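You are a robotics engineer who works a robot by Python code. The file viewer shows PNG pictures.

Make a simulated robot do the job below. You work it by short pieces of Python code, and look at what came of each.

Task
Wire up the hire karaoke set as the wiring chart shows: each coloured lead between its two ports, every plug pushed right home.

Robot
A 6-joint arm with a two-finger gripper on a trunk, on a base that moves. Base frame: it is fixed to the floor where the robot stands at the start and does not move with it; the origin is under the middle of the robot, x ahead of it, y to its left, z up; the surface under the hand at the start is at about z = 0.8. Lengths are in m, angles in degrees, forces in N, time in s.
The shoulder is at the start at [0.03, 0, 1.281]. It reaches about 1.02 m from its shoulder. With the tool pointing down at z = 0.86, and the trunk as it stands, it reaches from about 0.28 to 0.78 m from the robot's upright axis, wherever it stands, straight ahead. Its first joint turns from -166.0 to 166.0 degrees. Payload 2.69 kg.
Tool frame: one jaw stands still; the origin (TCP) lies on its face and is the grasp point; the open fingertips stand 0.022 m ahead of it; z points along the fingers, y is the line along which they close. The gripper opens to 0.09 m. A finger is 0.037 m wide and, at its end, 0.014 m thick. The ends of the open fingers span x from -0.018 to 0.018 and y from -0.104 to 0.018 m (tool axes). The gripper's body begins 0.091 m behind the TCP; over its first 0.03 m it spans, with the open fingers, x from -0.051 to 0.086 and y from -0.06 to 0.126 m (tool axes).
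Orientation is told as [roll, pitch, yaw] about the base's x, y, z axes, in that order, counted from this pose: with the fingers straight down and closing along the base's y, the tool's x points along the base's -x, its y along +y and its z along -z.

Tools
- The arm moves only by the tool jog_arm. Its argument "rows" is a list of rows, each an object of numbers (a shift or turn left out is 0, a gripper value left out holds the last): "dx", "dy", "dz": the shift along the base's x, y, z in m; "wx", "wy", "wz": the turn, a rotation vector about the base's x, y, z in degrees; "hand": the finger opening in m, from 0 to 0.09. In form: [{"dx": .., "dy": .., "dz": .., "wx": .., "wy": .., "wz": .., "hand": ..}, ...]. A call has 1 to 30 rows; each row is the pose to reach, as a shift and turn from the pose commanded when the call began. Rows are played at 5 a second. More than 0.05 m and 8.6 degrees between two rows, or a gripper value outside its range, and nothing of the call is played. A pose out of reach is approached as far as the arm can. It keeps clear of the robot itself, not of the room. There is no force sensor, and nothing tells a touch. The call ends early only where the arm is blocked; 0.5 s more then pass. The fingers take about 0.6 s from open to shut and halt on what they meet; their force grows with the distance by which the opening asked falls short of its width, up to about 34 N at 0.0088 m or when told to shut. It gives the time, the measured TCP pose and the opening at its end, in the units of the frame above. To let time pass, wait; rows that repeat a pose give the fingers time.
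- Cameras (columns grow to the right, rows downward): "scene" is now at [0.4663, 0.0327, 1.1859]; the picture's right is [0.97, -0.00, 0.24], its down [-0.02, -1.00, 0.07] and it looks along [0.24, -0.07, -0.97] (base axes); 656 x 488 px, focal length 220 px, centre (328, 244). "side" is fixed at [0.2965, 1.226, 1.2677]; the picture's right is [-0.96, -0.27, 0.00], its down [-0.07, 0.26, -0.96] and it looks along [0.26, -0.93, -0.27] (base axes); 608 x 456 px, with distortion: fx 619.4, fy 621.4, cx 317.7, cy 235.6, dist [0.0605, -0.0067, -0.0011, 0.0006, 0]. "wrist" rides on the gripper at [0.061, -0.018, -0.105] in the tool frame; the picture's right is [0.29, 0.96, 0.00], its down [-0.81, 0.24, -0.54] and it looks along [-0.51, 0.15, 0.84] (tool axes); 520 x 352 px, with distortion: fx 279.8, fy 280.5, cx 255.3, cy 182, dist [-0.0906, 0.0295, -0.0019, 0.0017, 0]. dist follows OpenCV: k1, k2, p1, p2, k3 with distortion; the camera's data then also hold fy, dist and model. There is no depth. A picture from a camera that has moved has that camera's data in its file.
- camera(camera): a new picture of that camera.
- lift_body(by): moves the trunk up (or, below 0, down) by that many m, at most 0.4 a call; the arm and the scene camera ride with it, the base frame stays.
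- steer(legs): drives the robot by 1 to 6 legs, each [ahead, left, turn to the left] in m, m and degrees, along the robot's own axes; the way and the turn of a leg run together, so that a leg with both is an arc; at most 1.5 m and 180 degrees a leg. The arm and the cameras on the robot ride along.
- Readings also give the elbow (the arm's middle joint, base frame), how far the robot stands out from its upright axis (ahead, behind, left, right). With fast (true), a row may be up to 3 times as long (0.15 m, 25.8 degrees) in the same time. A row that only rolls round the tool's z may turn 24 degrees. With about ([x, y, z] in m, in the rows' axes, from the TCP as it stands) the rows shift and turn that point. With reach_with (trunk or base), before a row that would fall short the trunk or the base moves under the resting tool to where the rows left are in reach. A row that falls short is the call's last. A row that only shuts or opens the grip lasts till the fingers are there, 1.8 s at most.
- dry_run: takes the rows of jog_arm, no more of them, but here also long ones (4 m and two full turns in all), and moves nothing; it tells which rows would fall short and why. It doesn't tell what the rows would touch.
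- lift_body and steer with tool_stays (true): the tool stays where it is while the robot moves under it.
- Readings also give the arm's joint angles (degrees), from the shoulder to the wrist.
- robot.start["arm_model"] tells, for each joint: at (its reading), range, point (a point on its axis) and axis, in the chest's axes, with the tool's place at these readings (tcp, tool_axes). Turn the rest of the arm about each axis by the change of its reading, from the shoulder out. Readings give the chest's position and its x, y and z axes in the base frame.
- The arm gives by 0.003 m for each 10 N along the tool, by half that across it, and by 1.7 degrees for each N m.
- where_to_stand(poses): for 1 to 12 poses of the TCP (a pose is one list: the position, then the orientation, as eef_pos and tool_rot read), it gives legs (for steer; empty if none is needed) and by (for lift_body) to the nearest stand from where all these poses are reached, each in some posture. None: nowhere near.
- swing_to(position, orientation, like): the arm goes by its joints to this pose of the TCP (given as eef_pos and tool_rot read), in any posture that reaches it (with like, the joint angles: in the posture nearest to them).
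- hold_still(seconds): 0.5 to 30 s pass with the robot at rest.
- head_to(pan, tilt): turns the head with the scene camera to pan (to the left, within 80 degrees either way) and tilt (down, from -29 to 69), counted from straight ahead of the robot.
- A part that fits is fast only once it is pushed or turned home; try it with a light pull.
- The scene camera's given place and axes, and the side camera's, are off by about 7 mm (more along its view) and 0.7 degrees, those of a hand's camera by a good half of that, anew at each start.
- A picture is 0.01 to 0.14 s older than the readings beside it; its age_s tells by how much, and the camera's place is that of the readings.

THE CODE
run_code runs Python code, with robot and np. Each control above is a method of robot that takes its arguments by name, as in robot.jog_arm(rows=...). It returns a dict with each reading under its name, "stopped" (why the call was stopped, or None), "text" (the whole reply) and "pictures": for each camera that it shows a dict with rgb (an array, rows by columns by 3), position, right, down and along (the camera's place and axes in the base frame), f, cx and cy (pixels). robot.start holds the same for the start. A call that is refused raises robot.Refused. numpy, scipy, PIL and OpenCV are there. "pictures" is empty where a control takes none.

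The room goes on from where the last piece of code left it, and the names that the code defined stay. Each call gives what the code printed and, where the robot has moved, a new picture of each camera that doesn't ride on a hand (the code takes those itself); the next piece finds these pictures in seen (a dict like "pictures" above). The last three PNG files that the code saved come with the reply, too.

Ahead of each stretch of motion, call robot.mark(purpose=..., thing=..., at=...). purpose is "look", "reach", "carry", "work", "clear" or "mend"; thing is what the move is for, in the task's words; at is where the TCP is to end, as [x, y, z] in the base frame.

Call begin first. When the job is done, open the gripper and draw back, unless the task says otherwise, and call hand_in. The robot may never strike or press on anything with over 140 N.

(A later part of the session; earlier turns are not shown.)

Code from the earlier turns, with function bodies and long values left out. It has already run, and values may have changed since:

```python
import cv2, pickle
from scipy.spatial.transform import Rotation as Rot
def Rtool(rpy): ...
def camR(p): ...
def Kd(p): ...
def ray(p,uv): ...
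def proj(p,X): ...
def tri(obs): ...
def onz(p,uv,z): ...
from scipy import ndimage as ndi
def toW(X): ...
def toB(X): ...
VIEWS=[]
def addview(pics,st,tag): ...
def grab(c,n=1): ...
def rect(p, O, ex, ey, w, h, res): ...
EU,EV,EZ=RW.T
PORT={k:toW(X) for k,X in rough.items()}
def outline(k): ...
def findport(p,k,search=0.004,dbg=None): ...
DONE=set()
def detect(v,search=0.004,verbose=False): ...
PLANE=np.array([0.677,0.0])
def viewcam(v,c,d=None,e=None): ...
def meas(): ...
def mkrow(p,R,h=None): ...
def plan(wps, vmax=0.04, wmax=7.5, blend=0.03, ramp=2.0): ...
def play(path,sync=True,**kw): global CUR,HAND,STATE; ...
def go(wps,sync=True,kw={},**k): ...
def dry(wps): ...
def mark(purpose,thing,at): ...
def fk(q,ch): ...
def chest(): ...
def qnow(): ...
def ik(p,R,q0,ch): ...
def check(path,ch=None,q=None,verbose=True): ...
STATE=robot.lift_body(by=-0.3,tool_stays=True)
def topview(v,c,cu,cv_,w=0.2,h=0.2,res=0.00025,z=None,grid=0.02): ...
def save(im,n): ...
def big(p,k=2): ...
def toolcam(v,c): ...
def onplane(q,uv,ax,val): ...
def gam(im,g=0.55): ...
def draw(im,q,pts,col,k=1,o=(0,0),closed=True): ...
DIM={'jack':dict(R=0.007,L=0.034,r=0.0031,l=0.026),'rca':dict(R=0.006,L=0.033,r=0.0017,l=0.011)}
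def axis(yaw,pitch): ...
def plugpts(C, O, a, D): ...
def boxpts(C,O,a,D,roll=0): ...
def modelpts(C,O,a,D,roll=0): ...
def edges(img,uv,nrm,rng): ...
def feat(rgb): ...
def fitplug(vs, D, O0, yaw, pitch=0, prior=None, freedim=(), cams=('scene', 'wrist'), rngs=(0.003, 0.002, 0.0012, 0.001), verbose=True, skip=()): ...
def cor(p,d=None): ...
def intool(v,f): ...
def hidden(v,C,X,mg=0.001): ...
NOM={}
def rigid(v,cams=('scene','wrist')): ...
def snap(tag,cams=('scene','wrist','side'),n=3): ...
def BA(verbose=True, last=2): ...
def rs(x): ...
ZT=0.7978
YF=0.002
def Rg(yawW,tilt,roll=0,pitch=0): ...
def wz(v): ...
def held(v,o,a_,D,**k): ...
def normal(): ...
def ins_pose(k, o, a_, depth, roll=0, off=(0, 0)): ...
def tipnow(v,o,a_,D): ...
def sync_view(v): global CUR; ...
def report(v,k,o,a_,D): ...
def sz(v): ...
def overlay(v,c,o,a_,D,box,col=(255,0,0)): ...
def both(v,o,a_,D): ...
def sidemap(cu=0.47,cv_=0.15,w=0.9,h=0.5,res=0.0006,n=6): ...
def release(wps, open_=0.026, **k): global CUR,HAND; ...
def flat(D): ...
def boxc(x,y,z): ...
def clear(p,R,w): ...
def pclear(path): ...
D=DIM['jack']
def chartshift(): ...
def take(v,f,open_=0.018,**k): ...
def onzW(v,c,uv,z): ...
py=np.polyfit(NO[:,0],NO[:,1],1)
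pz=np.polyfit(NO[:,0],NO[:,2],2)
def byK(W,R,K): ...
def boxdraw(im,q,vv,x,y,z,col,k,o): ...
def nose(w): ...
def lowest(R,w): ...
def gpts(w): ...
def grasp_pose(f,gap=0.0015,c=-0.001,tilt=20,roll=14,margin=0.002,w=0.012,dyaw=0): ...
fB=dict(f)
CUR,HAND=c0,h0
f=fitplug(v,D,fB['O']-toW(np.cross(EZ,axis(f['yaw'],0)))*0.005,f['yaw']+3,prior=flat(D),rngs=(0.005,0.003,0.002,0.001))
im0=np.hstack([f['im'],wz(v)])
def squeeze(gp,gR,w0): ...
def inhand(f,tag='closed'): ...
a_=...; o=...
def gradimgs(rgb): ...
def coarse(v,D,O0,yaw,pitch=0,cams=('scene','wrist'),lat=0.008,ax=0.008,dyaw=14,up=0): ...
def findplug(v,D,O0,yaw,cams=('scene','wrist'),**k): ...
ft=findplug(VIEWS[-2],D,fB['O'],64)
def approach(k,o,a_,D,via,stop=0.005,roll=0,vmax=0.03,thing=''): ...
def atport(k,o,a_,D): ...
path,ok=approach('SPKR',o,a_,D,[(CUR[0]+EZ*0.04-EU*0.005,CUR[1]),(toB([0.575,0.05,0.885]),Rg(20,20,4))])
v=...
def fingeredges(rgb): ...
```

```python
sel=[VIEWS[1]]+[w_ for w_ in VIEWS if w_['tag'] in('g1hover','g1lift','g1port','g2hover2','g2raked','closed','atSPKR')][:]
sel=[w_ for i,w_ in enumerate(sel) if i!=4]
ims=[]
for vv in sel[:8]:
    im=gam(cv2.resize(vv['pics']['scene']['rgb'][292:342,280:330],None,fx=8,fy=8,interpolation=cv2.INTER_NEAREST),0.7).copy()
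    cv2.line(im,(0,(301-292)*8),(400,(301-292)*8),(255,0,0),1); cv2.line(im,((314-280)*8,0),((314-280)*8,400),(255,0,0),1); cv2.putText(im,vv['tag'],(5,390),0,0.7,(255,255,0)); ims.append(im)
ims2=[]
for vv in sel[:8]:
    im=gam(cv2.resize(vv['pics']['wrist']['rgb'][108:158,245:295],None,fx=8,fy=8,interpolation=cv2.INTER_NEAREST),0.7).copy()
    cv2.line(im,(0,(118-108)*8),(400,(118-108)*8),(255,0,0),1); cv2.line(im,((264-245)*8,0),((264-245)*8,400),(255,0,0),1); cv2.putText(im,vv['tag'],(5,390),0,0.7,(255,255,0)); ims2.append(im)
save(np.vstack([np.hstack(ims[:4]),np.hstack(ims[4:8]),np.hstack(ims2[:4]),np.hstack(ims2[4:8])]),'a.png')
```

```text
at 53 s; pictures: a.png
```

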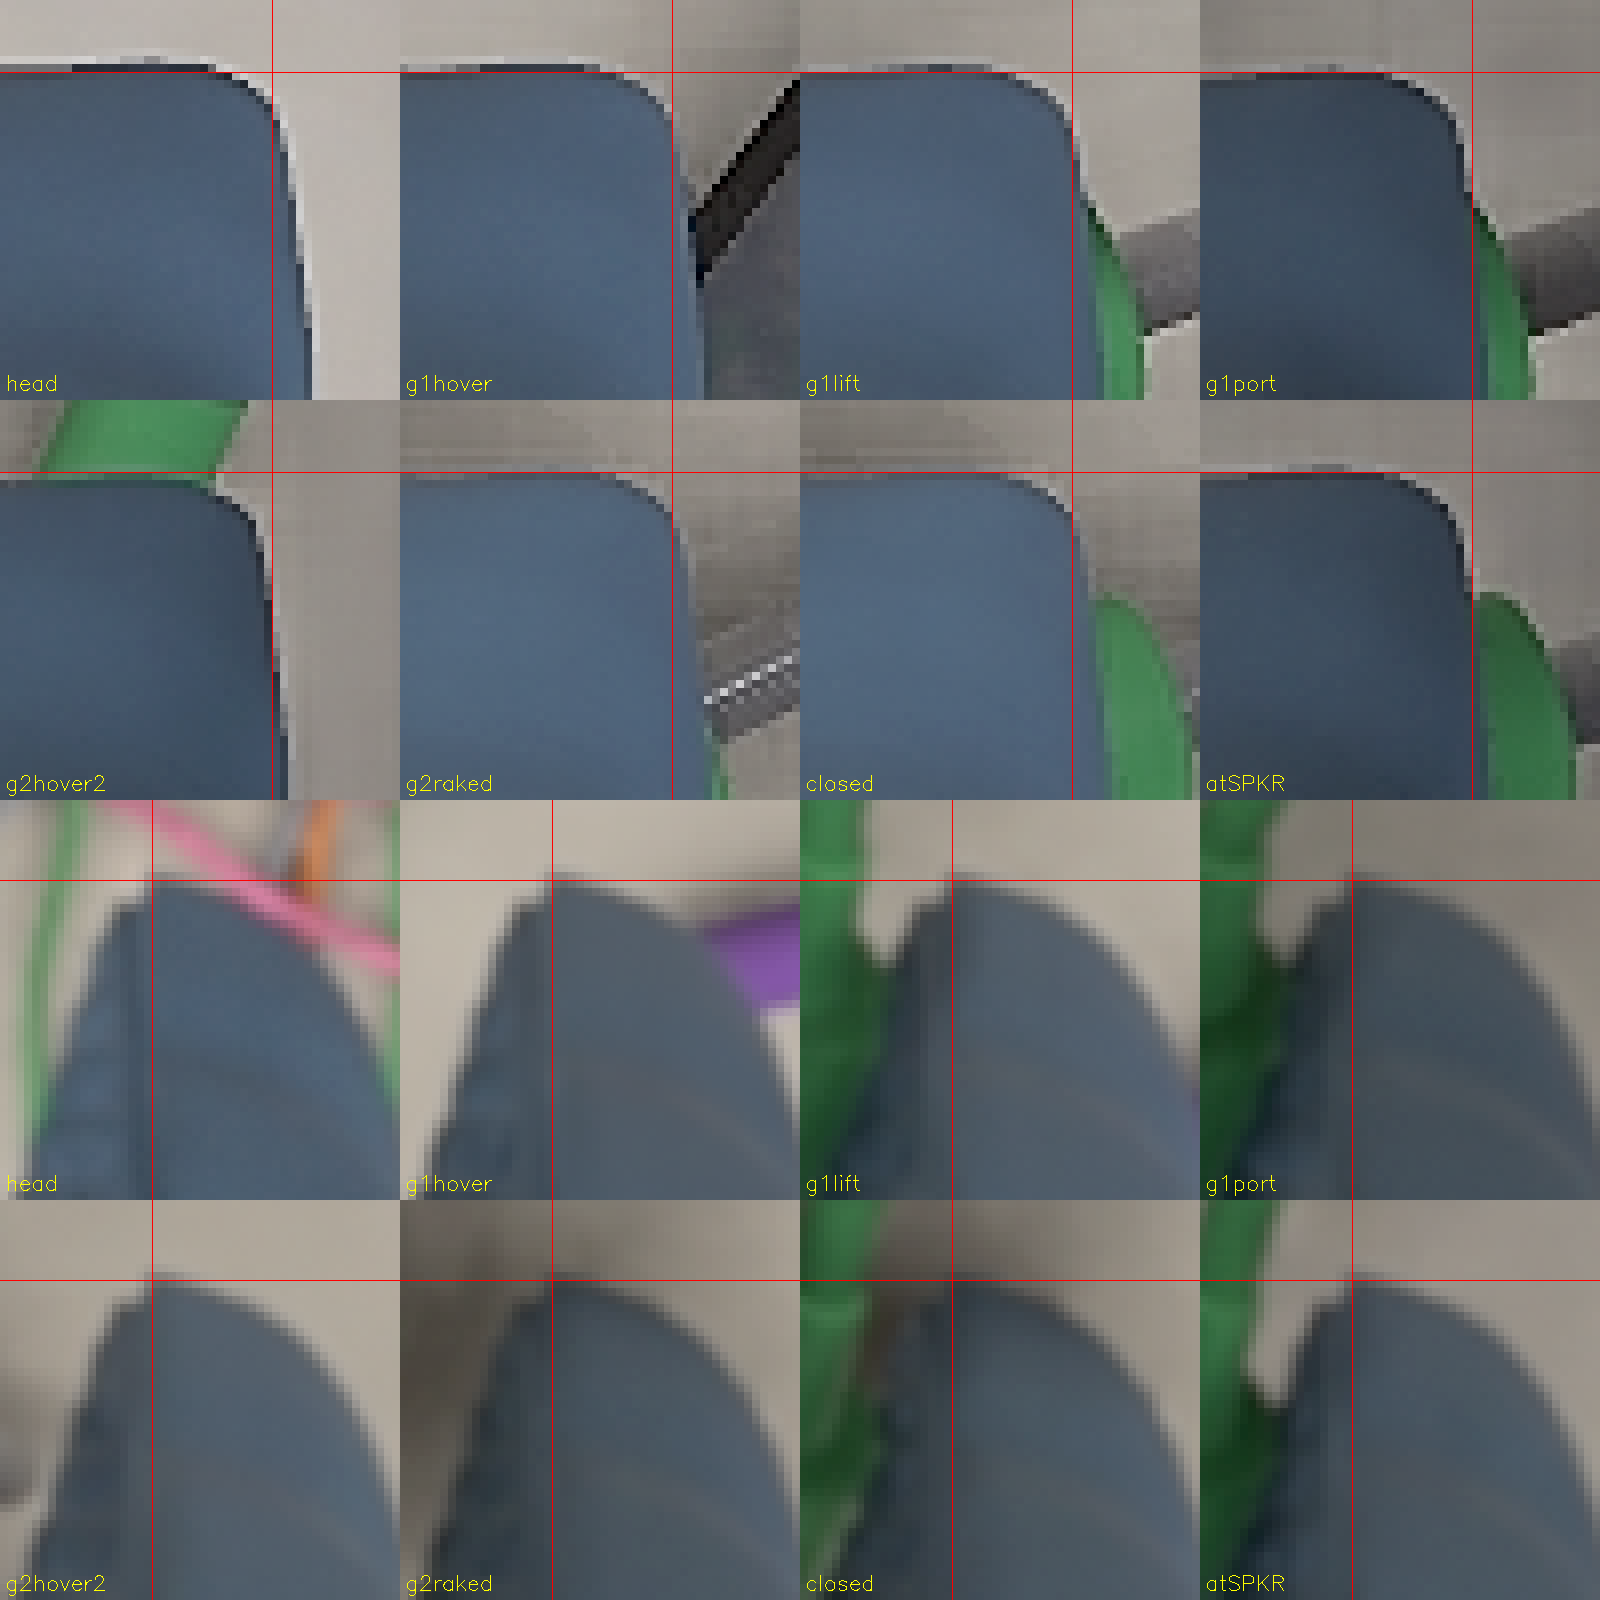

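```python
ref=VIEWS[1]['pics']['scene']['rgb']
poly=np.array([(196,432),(200,410),(207,385),(217,364),(223,352),(224,335),(228,318),(233,308),(242,303),(262,301),(285,300),(303,300),(311,303),(315,310),(317,325),(319,345),(321,362)],float)
tt=np.r_[0,np.cumsum(np.linalg.norm(np.diff(poly,axis=0),axis=1))]; ts=np.arange(2,tt[-1]-2,3.)
FO=np.c_[np.interp(ts,tt,poly[:,0]),np.interp(ts,tt,poly[:,1])]
def nrms(P_): 
    T=ndi.gaussian_filter1d(np.gradient(P_,axis=0),1.2,axis=0); T/=np.linalg.norm(T,axis=1,keepdims=True); return T[:,::-1]*[1,-1]
for it in range(3):
    N=nrms(FO); off,st=edges(feat(ref),FO,N,2.5); FO=FO+N*ndi.median_filter(off,3)[:,None]
FN=nrms(FO); off,st=edges(feat(ref),FO,FN,1.5); FO=FO+FN*off[:,None]; keep=(st>8)&(FO[:,1]<372); FO,FN=FO[keep],FN[keep]
def fshift(rgb):
    F=feat(rgb); s_=np.array([-1.5,0.7])
    for rg in(3,2,1.3):
        off,st=edges(F,FO+s_,FN,rg); w=np.minimum(st/12,1); e=off+FN@s_
        for j in range(6):
            ww=w/np.sqrt(1+((e-FN@s_)/(0.35 if j>1 else 1.5))**4); s_=np.linalg.lstsq(FN*ww[:,None],e*ww,rcond=None)[0]
    return s_,(ww>0.5).mean()
for vv in VIEWS[1:]: vv['fs'],fr=fshift(vv['pics']['scene']['rgb']); print(vv['tag'],vv['fs'].round(2),round(fr,2),end='; ')
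q0=toolcam(VIEWS[1],'scene'); FP=np.array([0,0.015,0.018]); Rc=camR(q0)
def Jt(): return np.array([(proj(q0,FP-d*1e-3)-proj(q0,FP))[0] for d in np.eye(3)]).T
def Jr(): return np.array([(proj(q0,q0['position']+Rot.from_rotvec(-d*np.radians(1)).apply(FP-q0['position']))-proj(q0,FP))[0] for d in np.eye(3)]).T
y_=np.concatenate([vv['fs'] for vv in VIEWS[1:]])
for nm,Js in(('trans',[Jt()]),('rot',[Jr()]),('both',[Jt(),Jr()])):
    A=np.vstack([np.hstack([J@vv['R'].T for J in Js]+[np.eye(2)]) for vv in VIEWS[1:]]); x=np.linalg.lstsq(A,y_,rcond=None)[0]; print('\n',nm,x.round(2),'rms',np.std(y_-A@x).round(3),'of',np.std(y_.reshape(-1,2),0))
```

```text
head [0. 0.] 1.0; low [-0.   -0.05] 1.0; g1hover [-1.21  0.11] 0.91; g1pre [-1.11  0.17] 0.96; g1down [-1.14  0.02] 0.94; g1closed [-1.11  0.01] 0.94; g1down2 [-1.17  0.49] 0.96; g1closed2 [-1.15  0.49] 0.94; g1lift [-1.14  0.63] 0.93; g1port [-3.1   1.02] 0.72; g1mouth [-3.13  1.03] 0.75; g1in [-3.11  1.02] 0.75; g1home [-3.05  0.99] 0.75; g1push [-3.05  1.  ] 0.74; g1pull [-3.11  1.  ] 0.72; g2hover [-2.2   0.32] 0.77; g2pre [-2.27  0.65] 0.81; closed [-2.25  0.49] 0.86; sweep0 [-3.8   1.23] 0.48; g2hover2 [-3.03  1.77] 0.87; g2raked [0.   1.15] 0.96; closed [-0.11  1.19] 0.96; atSPKR [-2.95  0.9 ] 0.78; 
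 trans [ 0.18 -1.22  2.59  0.2   6.64] rms 0.069 of [1.1955 0.4829]

 rot [-0.92 -0.11 -0.26 -1.61  4.47] rms 0.442 of [1.1955 0.4829]

 both [ 0.01 -1.04  2.42 -0.15 -0.11 -0.06 -0.01  6.78] rms 0.056 of [1.1955 0.4829]
at 53 s; pictures: none, as the robot has not moved
```

```python
A=np.vstack([np.hstack([Jt()@vv['R'].T,np.eye(2)]) for vv in VIEWS[1:]]); TW=np.linalg.lstsq(A,y_,rcond=None)[0][:3]*1e-3
_cor0=cor
def cor(p,d=None):
    q=_cor0(p,d)
    if p['cam']=='scene': q['position']=q['position']+TW
    return q
old=toolcam(v,'wrist')['position'].copy()
BA(); BA(False)
for vv in VIEWS:
    if vv['tag'] in('g1port','g1mouth'): continue
    if vv['obs']:
        keepR={k:o_ for k,o_ in vv['obs'].items() if k[1]=='RIN'}; detect(vv,0.003); vv['obs'].update(keepR)
BA(last=40)
print('wrist cam moved',(toolcam(v,'wrist')['position']-old)*1e3,toolcam(v,'wrist')['position'])
for vv in VIEWS[3:6]:
    print(vv['tag'],end=' '); f=fitplug(vv,DIM['jack'],[0.6007,0.3289,0.805],44.2)
for i in(-2,-1): f3,o3,a3=held(VIEWS[i],o,a_,D,rngs=(0.0015,0.001,0.001))
report(v,'SPKR',o3,a3,D)
```

```text
scene mm [-3.2 -7.7  7.5] +- [0.3 0.2 0.3] deg [-0.64  0.24 -0.16] intr [-0.04 -0.12 -0.39  0.01  0.03]
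wrist mm [2.9 4.3 1.3] +- [0.3 0.3 0.3] deg [ 0.17  0.23 -0.24] intr [ 0.03 -0.58 -0.59 -0.02 -0.02]
plane [ 0.6775 -0.0068] MIC1 [0.6773 0.1877 0.8476] +- [0.34 0.21 0.25]
  atSPKR scene 3 rms 0.26 e [-0.01  0.4  -0.52] [0.   0.01 0.02]
  atSPKR wrist 4 rms 0.13 e [-0.01  0.4  -0.52] [0.   0.01 0.02]
scene mm [-3.2 -7.6  7.5] +- [0.3 0.2 0.3] deg [-0.64  0.24 -0.16] intr [-0.04 -0.11 -0.39  0.    0.03]
wrist mm [2.9 4.3 1.3] +- [0.3 0.3 0.3] deg [ 0.18  0.23 -0.25] intr [ 0.05 -0.6  -0.62 -0.04 -0.04]
plane [ 0.6775 -0.0068] MIC1 [0.6773 0.1877 0.8476] +- [0.34 0.21 0.25]
  start scene 19 rms 0.45 e [-0.02 -0.05 -0.08] [-0.   -0.01 -0.01]
  start wrist 12 rms 0.62 e [-0.02 -0.05 -0.08] [-0.   -0.01 -0.01]
  start side 20 rms 0.46 e [-0.02 -0.05 -0.08] [-0.   -0.01 -0.01]
  head scene 17 rms 0.40 e [-0.05 -0.04 -0.08] [ 0.01 -0.01  0.  ]
  head wrist 12 rms 0.47 e [-0.05 -0.04 -0.08] [ 0.01 -0.01  0.  ]
  low scene 17 rms 0.51 e [-0.11 -0.01 -0.09] [ 0.    0.01 -0.01]
  low wrist 12 rms 0.60 e [-0.11 -0.01 -0.09] [ 0.    0.01 -0.01]
  g1hover scene 6 rms 0.43 e [ 0.14  0.1  -0.07] [-0.02  0.01  0.  ]
  g1hover wrist 2 rms 0.49 e [ 0.14  0.1  -0.07] [-0.02  0.01  0.  ]
  g1pre scene 3 rms 0.13 e [-0.12 -0.16  0.29] [ 0.01 -0.01 -0.01]
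  g1pre wrist 1 rms 0.27 e [-0.12 -0.16  0.29] [ 0.01 -0.01 -0.01]
  g1down scene 3 rms 0.23 e [ 0.11 -0.05 -0.14] [-0.    0.   -0.02]
  g1down wrist 1 rms 0.23 e [ 0.11 -0.05 -0.14] [-0.    0.   -0.02]
  g1closed scene 3 rms 0.10 e [ 0.03 -0.01 -0.16] [-0.01  0.01  0.  ]
  g1closed wrist 1 rms 0.12 e [ 0.03 -0.01 -0.16] [-0.01  0.01  0.  ]
  g1down2 scene 2 rms 0.14 e [ 0.09  0.19 -0.09] [-0.    0.    0.01]
  g1down2 wrist 1 rms 0.17 e [ 0.09  0.19 -0.09] [-0.    0.    0.01]
  g1closed2 scene 2 rms 0.20 e [0.15 0.28 0.14] [ 0.   -0.01 -0.  ]
  g1closed2 wrist 1 rms 0.25 e [0.15 0.28 0.14] [ 0.   -0.01 -0.  ]
  g1lift scene 4 rms 0.74 e [ 0.04 -0.21  0.05] [ 0.03 -0.01  0.  ]
  g1port scene 1 rms 0.13 e [-0.25  0.04  0.11] [ 0.01 -0.01  0.03]
  g1port wrist 4 rms 0.48 e [-0.25  0.04  0.11] [ 0.01 -0.01  0.03]
  g1mouth scene 1 rms 0.23 e [-0.16 -0.15 -0.11] [-0.01  0.01  0.  ]
  g1mouth wrist 4 rms 0.43 e [-0.16 -0.15 -0.11] [-0.01  0.01  0.  ]
  g1in wrist 2 rms 0.19 e [-0.11  0.19 -0.12] [-0.01  0.01  0.01]
  g1home wrist 2 rms 0.31 e [0.12 0.1  0.07] [-0.    0.   -0.01]
  g1push wrist 2 rms 0.25 e [0.13 0.11 0.19] [ 0.   -0.   -0.01]
  g1pull wrist 2 rms 0.17 e [ 0.25 -0.14  0.16] [ 0.   -0.   -0.02]
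  g2hover scene 11 rms 0.29 e [-0.18 -0.4   0.4 ] [-0.01  0.    0.02]
  g2hover wrist 4 rms 0.60 e [-0.18 -0.4   0.4 ] [-0.01  0.    0.02]
  g2pre scene 6 rms 0.26 e [-0.16  0.04 -0.23] [ 0.01  0.   -0.01]
  g2pre wrist 3 rms 0.35 e [-0.16  0.04 -0.23] [ 0.01  0.   -0.01]
  g2hover2 scene 7 rms 0.42 e [ 0.09 -0.23  0.28] [-0.03  0.    0.  ]
  g2hover2 wrist 4 rms 0.35 e [ 0.09 -0.23  0.28] [-0.03  0.    0.  ]
  atSPKR scene 3 rms 0.27 e [-0.01  0.39 -0.52] [0.   0.01 0.02]
  atSPKR wrist 4 rms 0.15 e [-0.01  0.39 -0.52] [0.   0.01 0.02]
wrist cam moved [-1.4115 -1.2427 -2.2389] [ 0.0587 -0.0146 -0.1067]
g1hover plug [600.44 328.26 807.08  44.21  -0.22   0.  ] sd [0.11 0.08 0.14 0.14 0.32 0.01] n [56, 56] inl 110 / 112
g1pre plug [600.39 328.33 806.97  44.17   0.12   0.  ] sd [0.07 0.06 0.07 0.1  0.2  0.01] n [40, 56] inl 91 / 96
g1down plug [600.44 328.4  807.04  44.17   0.01   0.  ] sd [0.1  0.08 0.1  0.11 0.27 0.01] n [23, 55] inl 69 / 78
plug [613.25 148.13 807.26  57.51  -0.1    0.  ] sd [0.07 0.07 0.09 0.2  0.23 0.01] n [32, 29] inl 49 / 61
 in tool [-20.9  -8.3  25. ] tilt 18.9 yaw -4.4 tip [-49.2 -10.6  34.7] rear [ 8.8 -5.9 14.8]
plug [643.27 -12.69 846.62   0.77  -0.4    0.  ] sd [0.08 0.06 0.09 0.18 0.26 0.01] n [30, 30] inl 51 / 60
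 in tool [-20.7  -7.7  25.2] tilt 19.4 yaw -3.8 tip [-48.9  -9.7  35.1] rear [ 9.  -5.7 14.8]
  tip-port mm u -5.6 v 0.3 z -1.6 | shoulder gap 35.6 | yaw 0.4 pitch -0.4
at 53 s; pictures: none, as the robot has not moved
```

```python
ZT=0.800; KZ=0.022; YF=0.0008
def nose(w): return np.polyval(py,w*1e3)*1e-3-0.0014,(np.polyval(pz,min(w,0.034)*1e3)-2.5)*1e-3
def lowest(R,w):
    yn,zn=nose(w); return (R@[0.0167,YF,KZ])[2],(R@[0.0128,yn,zn])[2]-0.0097
def insert(v,k,o,a_,D,over=0.005,roll=0,off=(0,0),thing=None):
    sync_view(v); L=D['l']; P_=lambda d:ins_pose(k,o,a_,d,roll,off)[0]; R=ins_pose(k,o,a_,0,roll)[1]
    ds=[L+0.003,L+0.0005,L-0.003]; d=L-0.003
    while d>0.006: d-=min(0.007,max(0.004,d/2)); ds.append(d)
    ds+=[(d-over)/2,-over,-over]
    ok=play([(P_(d),R,HAND) for d in ds],sync=False)
    v=snap('in'+k); detect(v,0.002); v['obs']={kk:oo for kk,oo in v['obs'].items() if kk[1]!=k}; BA(False); d=report(v,k,o,a_,D)
    return v,d,(P_(0.0),R)
o,a_=o3,a3
mark("work","green lead's second plug into AMP SPK R",ins_pose('SPKR',o,a_,0)[0])
v,d,HOME=insert(v,'SPKR',o,a_,D); save(both(v,o,a_,D),'a.png')
```

```text
t 54.6 W [ 0.6505 -0.0053  0.864 ] err mm [-4.9  1.2 -0.4] deg [-0.2  0.5 -0. ] width 0.01 j [23.8, 30.5, 0.0, 101.5, 3.6, 29.2, -9.1]
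  tip-port mm u 29.9 v 0.5 z -0.2 | shoulder gap 0.1 | yaw -0.2 pitch -0.5
at 55 s; pictures: scene, side, a.png
```

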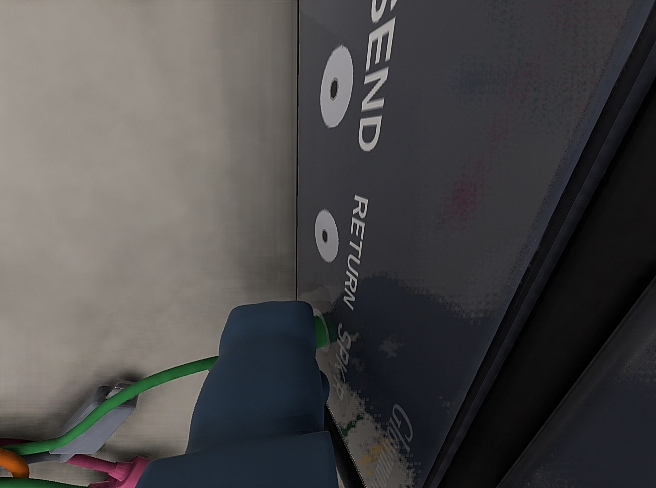

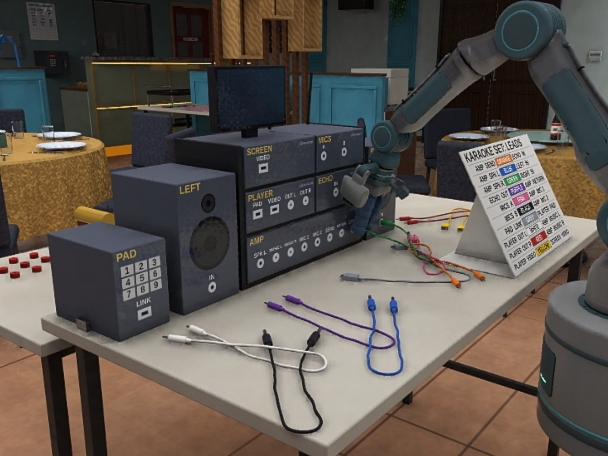

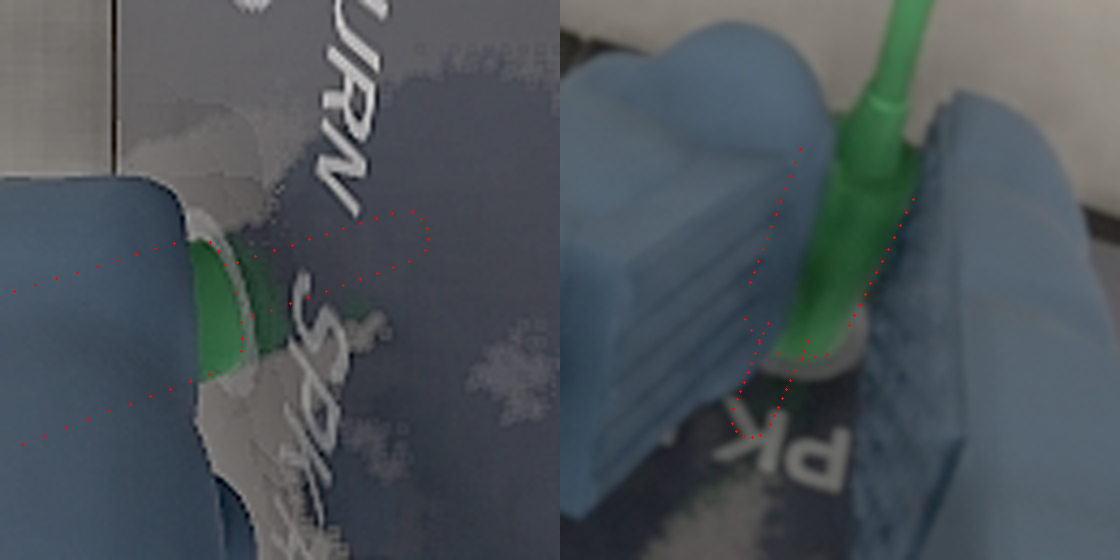

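```python
DONE.add('SPKR')
def release(wps,home,open_=0.024,up=0.045,**k):
    global CUR,HAND
    p0,Rr=home; y=Rr[:,1]; z=Rr[:,2]; n=normal(); p1=p0+y*0.002-n*0.002
    pre=[(p0-n*0.0005,Rr,HAND),(p0-n*0.0005,Rr,open_),(p1,Rr,open_)]
    c0,h0=list(CUR),HAND; CUR=[p1,Rr]; HAND=open_
    path=pre+plan([(p1-z*up-n*0.008,Rr)]+wps,**k); CUR,HAND=c0,h0
    return path
def clear(p,R,w):
    X=toW(gpts(w)@R.T+p); m=X[:,2]<1.105; pu=PLANE[0]+PLANE[1]*(X[:,1]-0.17)
    # chart: slanted face for v<-0.03, fins behind it for v<-0.10
    dn=-(X[:,0]-0.26)*0.863+(X[:,2]-0.802)*0.505; al=(X[:,0]-0.26)*0.505+(X[:,2]-0.802)*0.863
    face=np.max([abs(dn)-0.003,-al,al-0.302,X[:,1]+0.028,-0.39-X[:,1]],0)
    fins=np.max([dn,X[:,0]-0.445,X[:,2]-1.062,X[:,1]+0.10,-0.32-X[:,1]],0)
    return round((pu-X[:,0])[m].min()*1e3) if m.any() else 999,round(min(face.min(),fins.min())*1e3)
path=release([(toB([0.585,0.0,0.925]),Rg(8,20,4),0.032)],HOME,blend=0.015); ok,_=check(path); c=pclear(path[3:])
mark("clear","green lead's second plug",path[-1][0])
if ok and c.min()>2:
    play(path); v=snap('afterSPKR'); save(topview(v,'scene',0.56,-0.02,0.3,0.24,0.00025),'b.png')
    mv=toB([0,0.2,0]); mark("reach","grey lead's first plug",CUR[0]+mv)
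    STATE=robot.steer(legs=[[float(mv[0]),float(mv[1]),0]]); print(STATE['text']); CUR=list(meas())
    v=snap('greyhover'); detect(v,0.006); BA(last=2)
    save(np.hstack([topview(v,c,0.55,0.2,0.16,0.16,0.0002,z=0.811) for c in('scene','wrist')]),'a.png')
```

```text
OK rows 8 err 0.0000 min [ 24.  19. 101.   4.  28. -23.] max [ 26.  31. 111.  15.  33.  -9.] step [1. 4. 3. 6. 2. 7.]
  clear of panel, chart (mm) [11 36] at rows [0 4] of 5
t 56.8 W [0.5849 0.0005 0.9249] err mm [-0.1  0.5 -0.1] deg [ 0. -0. -0.] width 0.0319 j [26.1, 17.8, 0.0, 111.5, 14.9, 32.6, -23.0]
clock: 58.6
eef_pos: [0.6167, -0.0275, 0.9258]
tool_rot: [4.3, -19.7, -15.2]
width: 0.0319
joint angles: [26.2, 17.7, 0.0, 111.5, 14.8, 32.8, -23.0]
elbow: [0.2477, 0.1168, 1.3538]
trunk travel left (down, up): [-0.052, 0.488]
robot x, y, heading: [0.0757, 0.1832, 0.0]
stands out: [0.589, 0.27, 0.27, 0.277]
chest position: [0.0763, 0.1861, 0.9826]
chest axes: [[1.0, 0.0016, -0.0025], [-0.0016, 1.0, 0.0009], [0.0025, -0.0009, 1.0]]
head pan, tilt: [-8.0, 23.9]
scene mm [-3.3 -7.5  7.3] +- [0.3 0.2 0.3] deg [-0.62  0.23 -0.17] intr [-0.01 -0.16 -0.38  0.02  0.04]
wrist mm [2.8 4.4 1.2] +- [0.3 0.3 0.3] deg [ 0.16  0.24 -0.24] intr [ 0.07 -0.63 -0.49 -0.02 -0.03]
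plane [ 0.6775 -0.0067] MIC1 [0.6773 0.1876 0.8476] +- [0.3  0.2  0.25]
  greyhover scene 10 rms 0.52 e [-0.15  0.14  0.29] [ 0.01 -0.03  0.04]
  greyhover wrist 6 rms 0.45 e [-0.15  0.14  0.29] [ 0.01 -0.03  0.04]
at 59 s; pictures: scene, side, b.png, a.png
```

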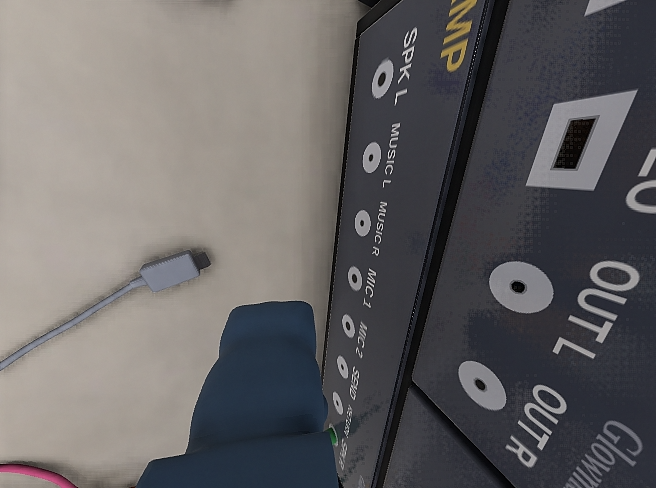

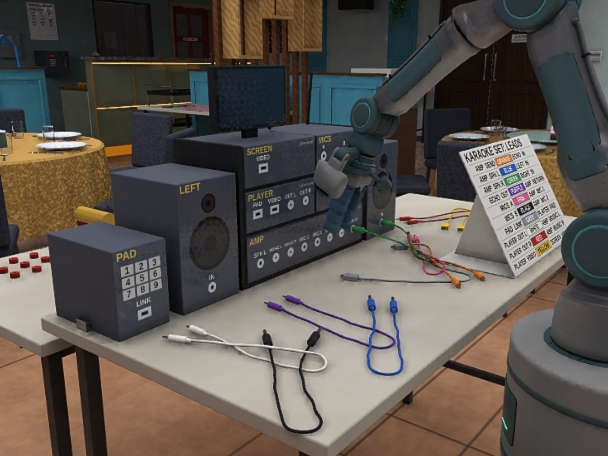

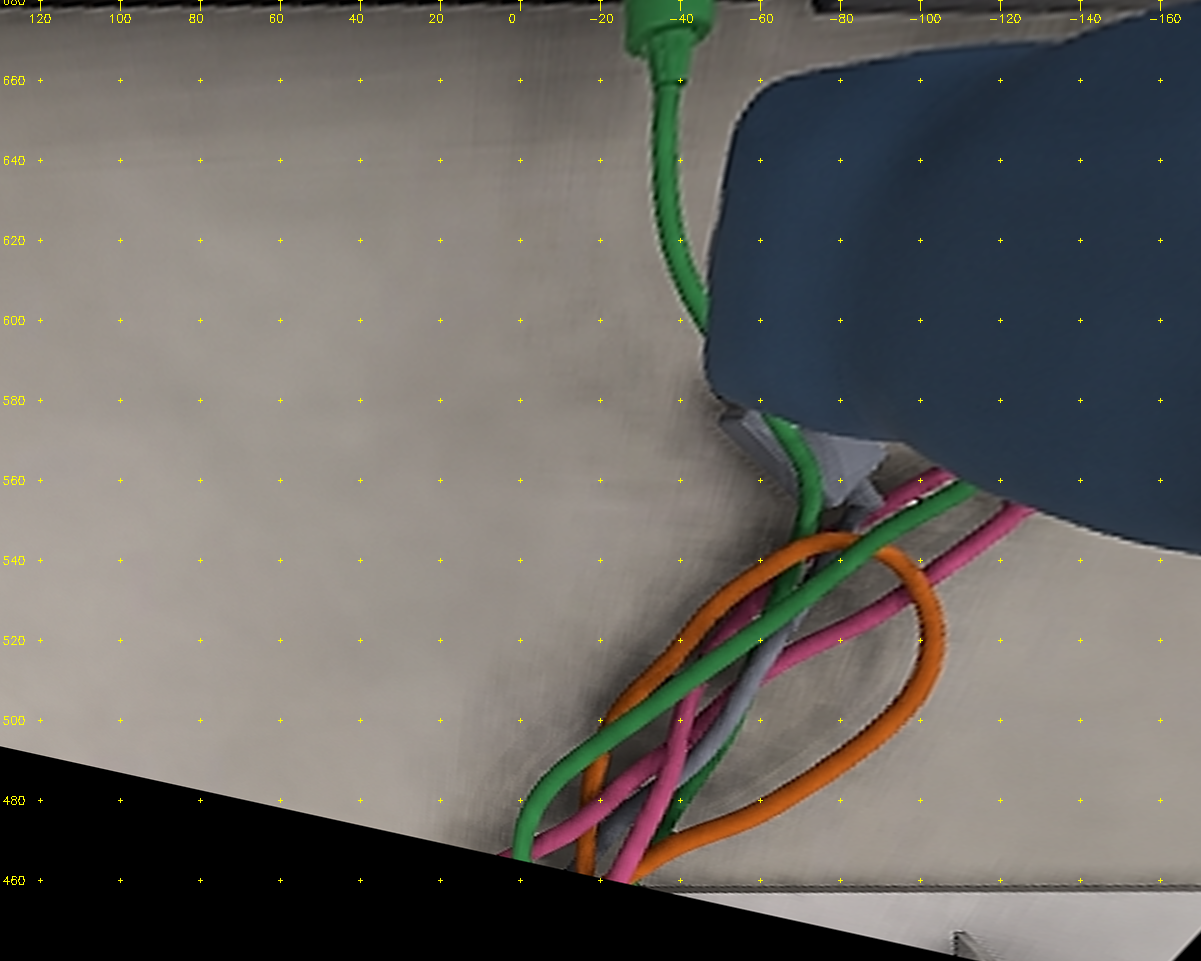

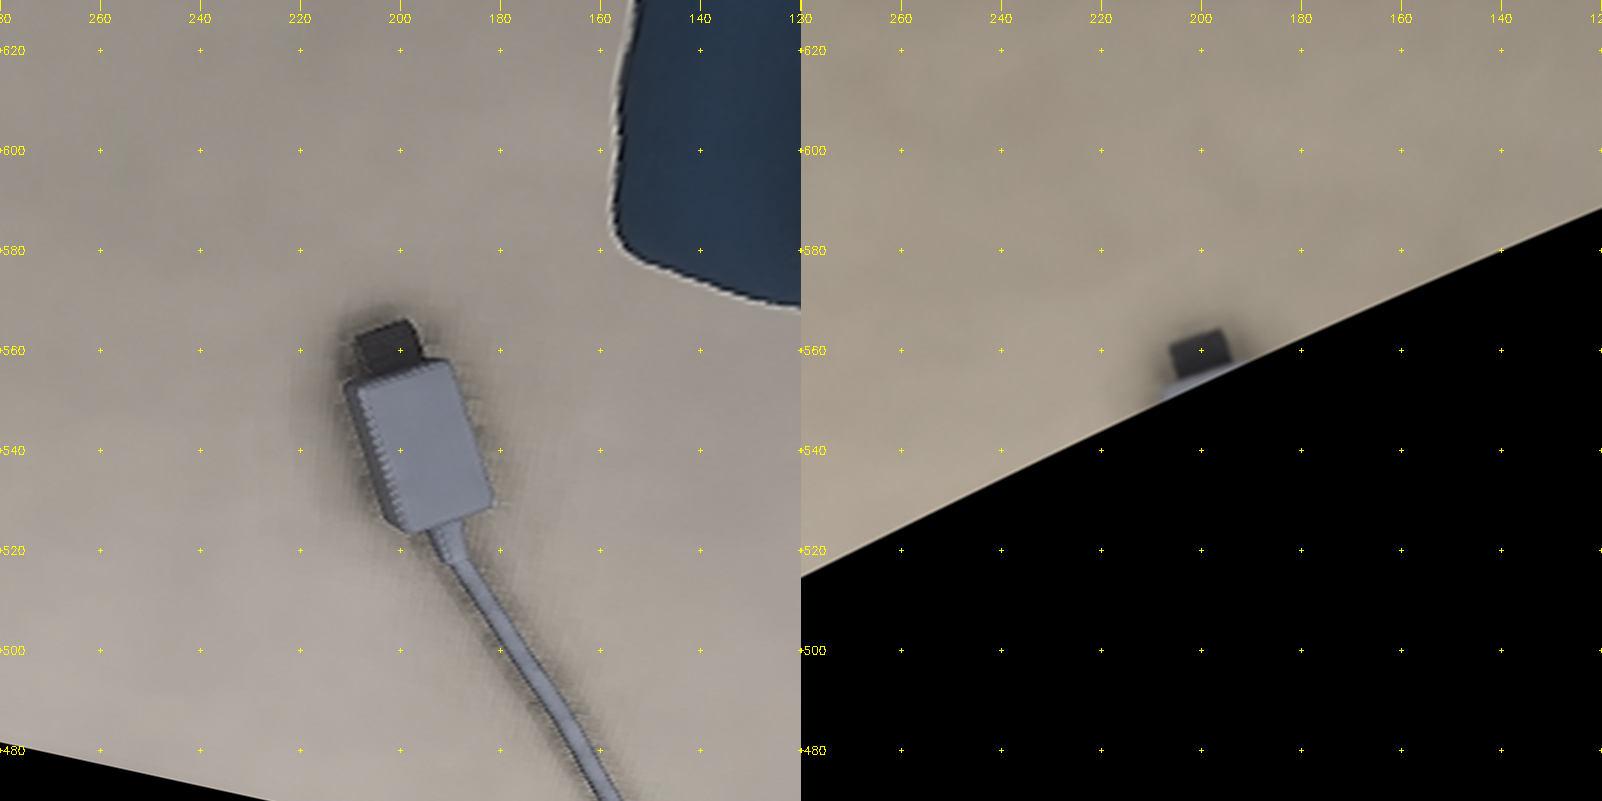

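```python
DIM['usb']=dict(L=0.030,W=0.020,H=0.010,l=0.009,w=0.012,h=0.0045)
gv=[w_ for w_ in VIEWS if w_['tag'] in('g2hover2','g2raked','greyhover')]
fg=fitplug(gv,DIM['usb'],[0.555,0.1995,0.805],18,freedim=('L','W','H','l','w','h'),cams=('scene',),rngs=(0.002,0.0015,0.001,0.001,0.001)); save(fg['im'],'a.png')
fg2=fitplug([w_ for w_ in VIEWS if w_['tag'] in('g2hover',)],fg['D'],fg['O'],fg['yaw'],rngs=(0.0015,0.001,0.001))
ims=[gam(rect(viewcam(v,'scene'),toB(PORT['PVID']),-EV,-EZ,0.04,0.03,0.0001),0.5),gam(rect(viewcam(VIEWS[3],'scene'),toB(PORT['PPAD']),-EV,-EZ,0.04,0.03,0.0001),0.5),gam(rect(viewcam(VIEWS[3],'wrist'),toB(PORT['PPAD']),-EV,-EZ,0.04,0.03,0.0001),0.5),gam(rect(viewcam(VIEWS[0],'scene'),toB(PORT['SVID']),-EV,-EZ,0.04,0.03,0.0001),0.5)]
save(np.hstack(ims),'b.png')
vv=[w_ for w_ in VIEWS if w_['tag']=='closed']
save(np.hstack([gam(cv2.resize(vv[0]['pics']['scene']['rgb'][0:70,265:355],(720,560),interpolation=cv2.INTER_CUBIC),0.6),gam(cv2.resize(vv[1]['pics']['scene']['rgb'][90:200,250:391],(720,560),interpolation=cv2.INTER_CUBIC),0.6)]),'c.png')
```

```text
plug [553.46 198.36 805.44  19.5    1.57   2.38  30.39  18.73  13.12   8.73  11.74   6.13] sd [0.05 0.03 0.13 0.14 0.4  0.42 0.08 0.07 0.28 0.09 0.08 0.41] n [73, 64, 63] inl 130 / 200
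plug [553.38 198.09 805.27  19.82  -0.43  -1.63] sd [0.07 0.12 0.22 0.3  0.64 0.84] n [64, 63] inl 99 / 127
at 59 s; pictures: a.png, b.png, c.png
```

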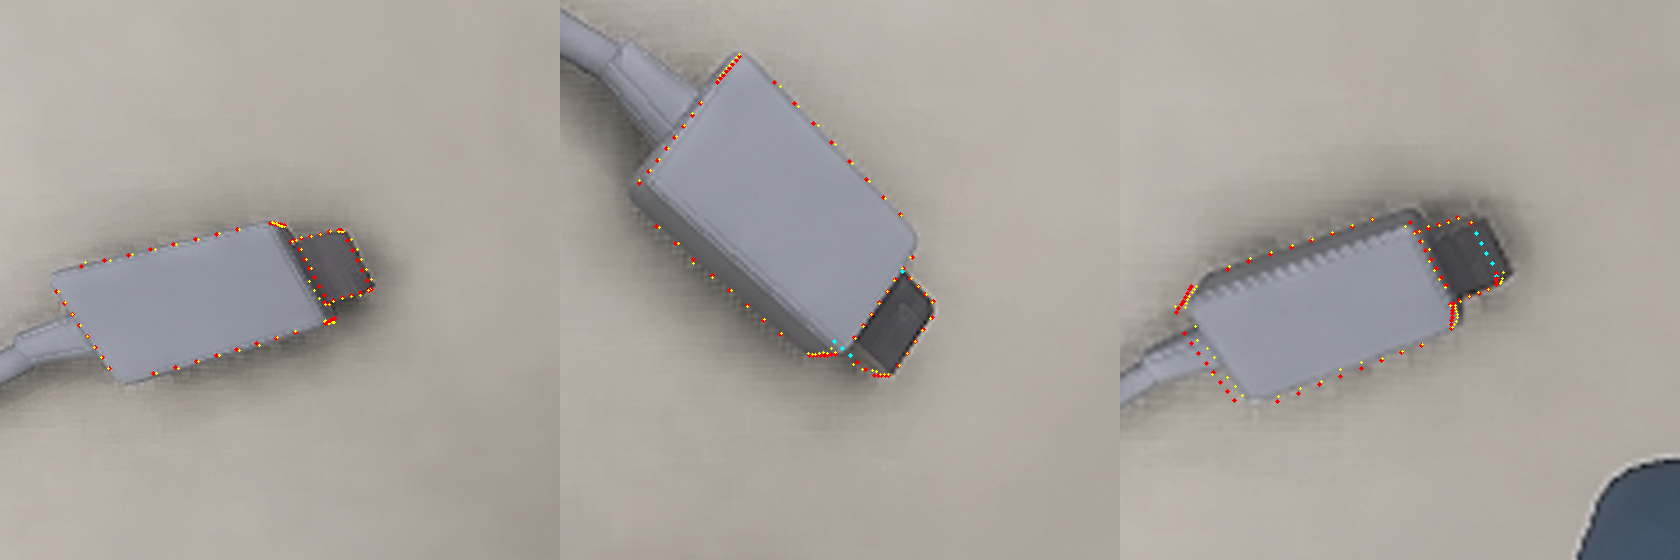

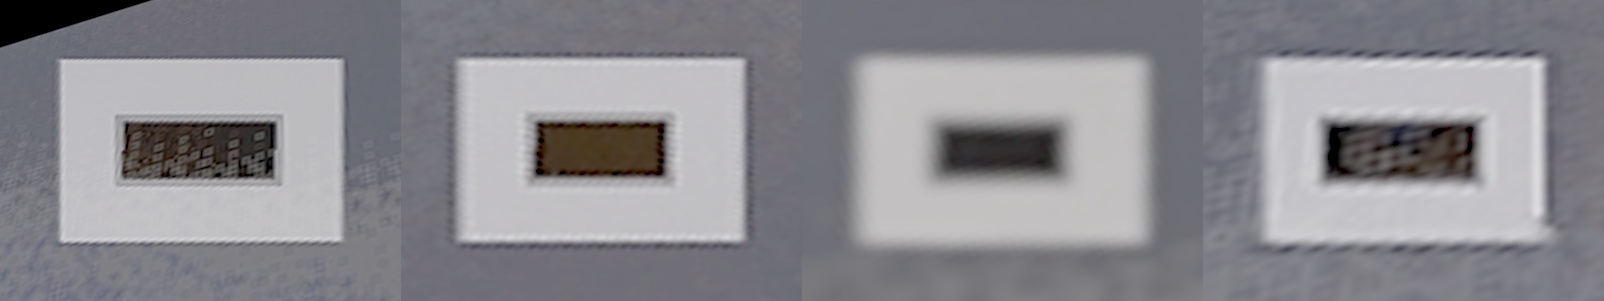

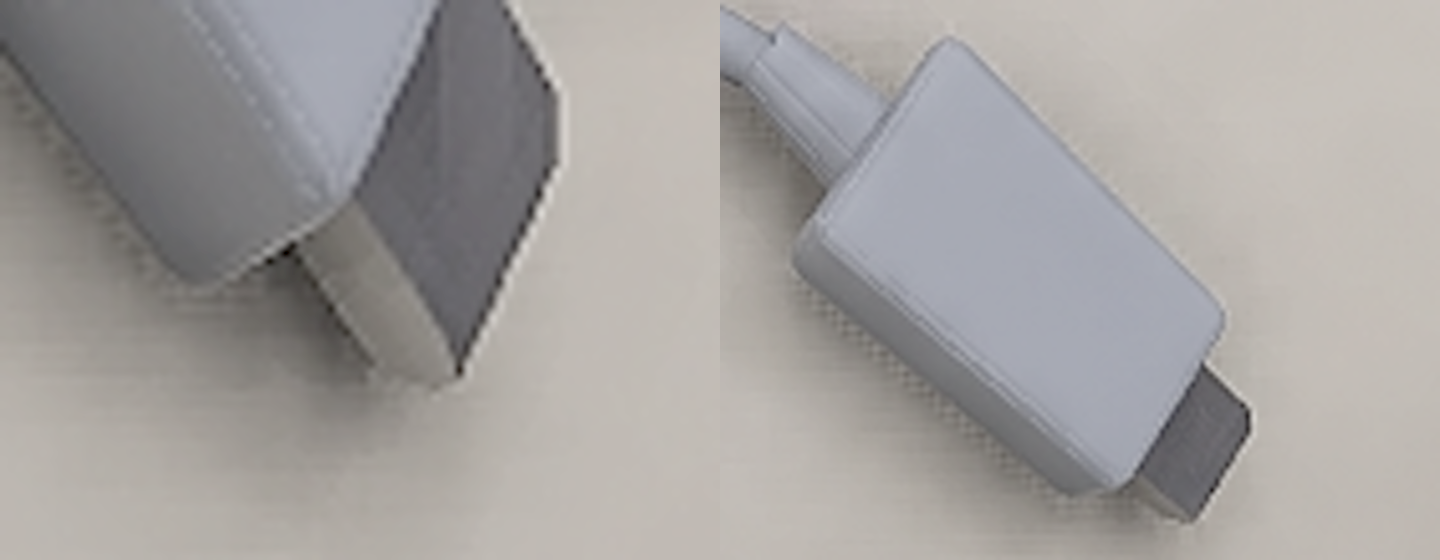

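```python
DIM['usb']=dict(L=0.0304,W=0.0195,H=0.011,l=0.009,w=0.012,h=0.0045)
fg=fitplug(gv[:2],DIM['usb'],[0.5535,0.1985,0.8055],19.5,freedim=('L','W','H','l','w'),cams=('scene',),rngs=(0.0015,0.001,0.001,0.001),prior=lambda x:[(x[2]-800-x[8]/2)/0.2,x[4]/0.3,x[5]/0.3])
DIM['usb']=fg['D']; D=DIM['usb']
f=findplug(v,D,[0.555,0.2],19,cams=('scene',),lat=0.004,ax=0.004,dyaw=6)
def pregrasp(f,via=(),h=0.028,open_=0.026,thing='',**k):
    gp,gR=grasp_pose(f,w=open_,**k); up=-gR[:,2]*0.5+EZ*0.5; up/=up[2]
    path=plan(list(via)+[(gp+up*(h+0.02),gR,open_),(gp+up*h,gR)],vmax=0.035,blend=0.015); ok,_=check(path); c=pclear(path+[(gp,gR,open_)])
    if not(ok and c.min()>2): print('NOT RUN'); return None,f
    mark("reach",thing,gp); play(path+[path[-1]]); v=snap('pre'); detect(v,0.003); BA(False)
    f=findplug(v,f['D'],f['O'],f['yaw'],lat=0.004,ax=0.004,dyaw=6); save(np.hstack([f['im'],wz(v)]),'a.png'); return v,f
v,f=pregrasp(f,open_=0.028,roll=7,gap=0.003,thing="grey lead's first plug")
```

```text
plug [552.96 198.03 806.35  20.38  -0.21   0.08  29.66  18.7   11.98   9.22  11.69] sd [0.05 0.04 0.09 0.12 0.25 0.27 0.07 0.08 0.21 0.09 0.1 ] n [68, 65] inl 94 / 133
plug [554.72 199.13 806.03  17.14  -0.33  -2.11] sd [0.08 0.14 0.26 0.33 0.6  1.11] n [68] inl 41 / 68
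OK rows 5 err 0.0000 min [ 26.  17. 112.  15.  26. -55.] max [ 30.  20. 123.  35.  33. -23.] step [ 2.  1.  5.  7.  2. 12.]
  clear of panel, chart (mm) [ 72 122] at rows [0 3] of 6
t 60.3 W [0.523  0.1976 0.8544] err mm [-0.1 -0.2 -0.6] deg [-0.  -0.2 -0. ] width 0.028 j [30.2, 19.1, 0.0, 123.9, 35.6, 25.6, -55.2]
plug [555.22 198.89 805.36  16.98  -1.32  -3.22] sd [0.08 0.06 0.11 0.25 0.44 0.83] n [33, 53] inl 63 / 86
at 60 s; pictures: scene, side, a.png
```

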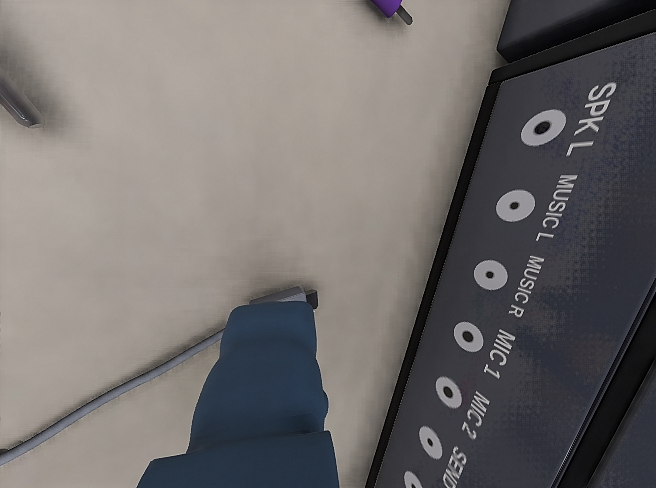

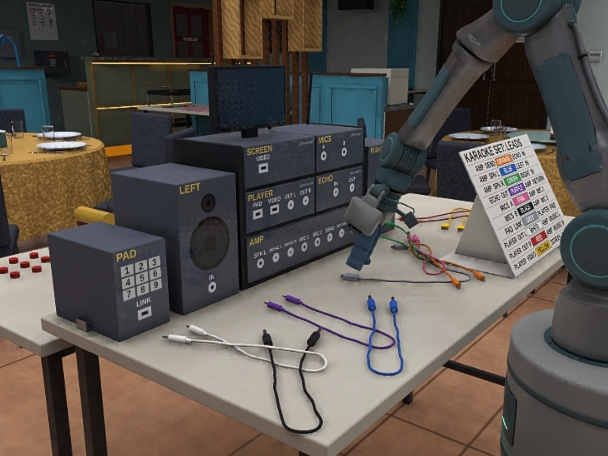

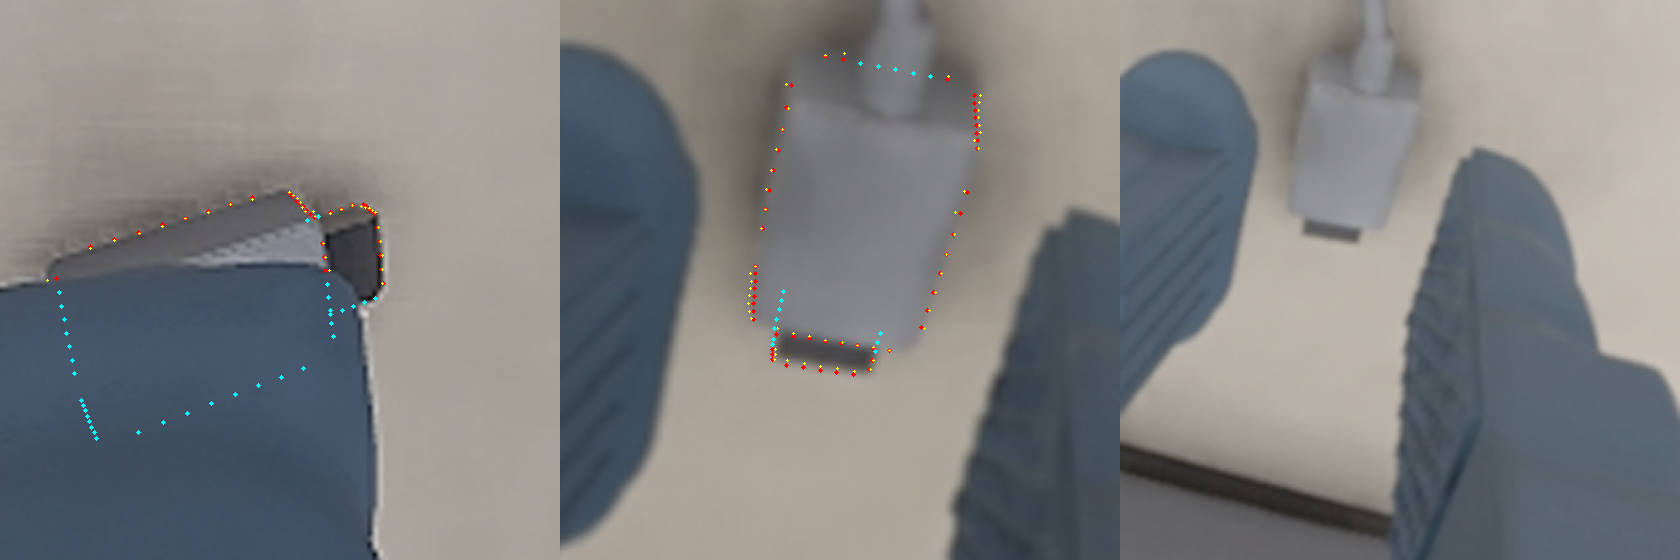

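```python
def boxpts(C,O,a,D,roll=0):
    y=np.cross(EZ,a); y/=np.linalg.norm(y); z=np.cross(a,y); y,z=np.cos(roll)*y+np.sin(roll)*z,np.cos(roll)*z-np.sin(roll)*y
    A=[a,y,z]; Pp=[];T=[];Oo=[];kind=[]; hb=np.array([D['L'],D['W'],D['H']])/2; cb=O-a*D['L']/2; Am=np.array(A)
    for cen,h,kk,rho in((cb,hb,0,0.0012),(O+a*D['l']/2,np.array([D['l'],D['w'],D['h']])/2,2,0.0005)):
        h=h-rho
        for i in range(3):
            j,k=(i+1)%3,(i+2)%3
            for sj in(1,-1):
                for sk in(1,-1):
                    mid=cen+sj*h[j]*A[j]+sk*h[k]*A[k]; vj=(C-mid)@A[j]*sj>0; vk=(C-mid)@A[k]*sk>0
                    if vj==vk: continue
                    rear=i!=0 and (mid-cen)@a<0
                    if rear and kk==2: continue
                    nn=np.cross(A[i],C-mid); nn/=np.linalg.norm(nn); nn*=np.sign(nn@(sj*A[j]+sk*A[k]))
                    n_=int(np.clip(round(h[i]/0.0014),2,9))
                    for t in np.linspace(-0.75,0.75,n_)*(0.85 if kk==2 else 1):
                        p_=mid+t*h[i]*A[i]+rho*nn; kd=4 if rear else kk+(i!=0)
                        if kk==2:
                            lam=(np.linspace(0,0.03,40)[:,None]*(C-p_)/np.linalg.norm(C-p_)+p_-cb)@Am.T
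                            if (abs(lam)<hb+0.0003).all(1).any(): kd=-1
                        if rear and i==1 and abs(t*h[i])<0.005: kd=-1
                        Pp.append(p_);T.append(A[i]);Oo.append(nn);kind.append(kd)
    return np.array(Pp),np.array(T),np.array(Oo),np.array(kind)
D=dict(L=0.030,W=0.020,H=0.012,l=0.009,w=0.012,h=0.0045)
fg=fitplug([VIEWS[-2],v],D,f['O'],f['yaw'],freedim=('L','W','H','l','w'),rngs=(0.0012,0.001,0.0008,0.0008),prior=lambda x:[(x[2]-800-x[8]/2)/0.2,x[4]/0.3,x[5]/0.3])
fg0=fitplug(gv[:2],D,[0.553,0.198,0.806],20.4,freedim=('L','W','H','l','w'),cams=('scene',),rngs=(0.0012,0.001,0.0008,0.0008),prior=lambda x:[(x[2]-800-x[8]/2)/0.2,x[4]/0.3,x[5]/0.3])
save(np.vstack([fg['im'][:,1120:],fg0['im']]),'a.png')
```

```text
plug [555.61 199.25 805.63  17.94  -0.23  -0.    31.38  19.66  11.48   8.95  11.83] sd [0.08 0.05 0.09 0.17 0.26 0.28 0.16 0.1  0.21 0.1  0.13] n [44, 13, 22, 40] inl 104 / 119
plug [553.34 198.18 806.41  20.07   0.     0.2   30.4   18.99  12.77   8.97  11.92] sd [0.06 0.05 0.1  0.15 0.26 0.28 0.1  0.08 0.22 0.09 0.13] n [46, 44] inl 70 / 90
at 60 s; pictures: a.png
```

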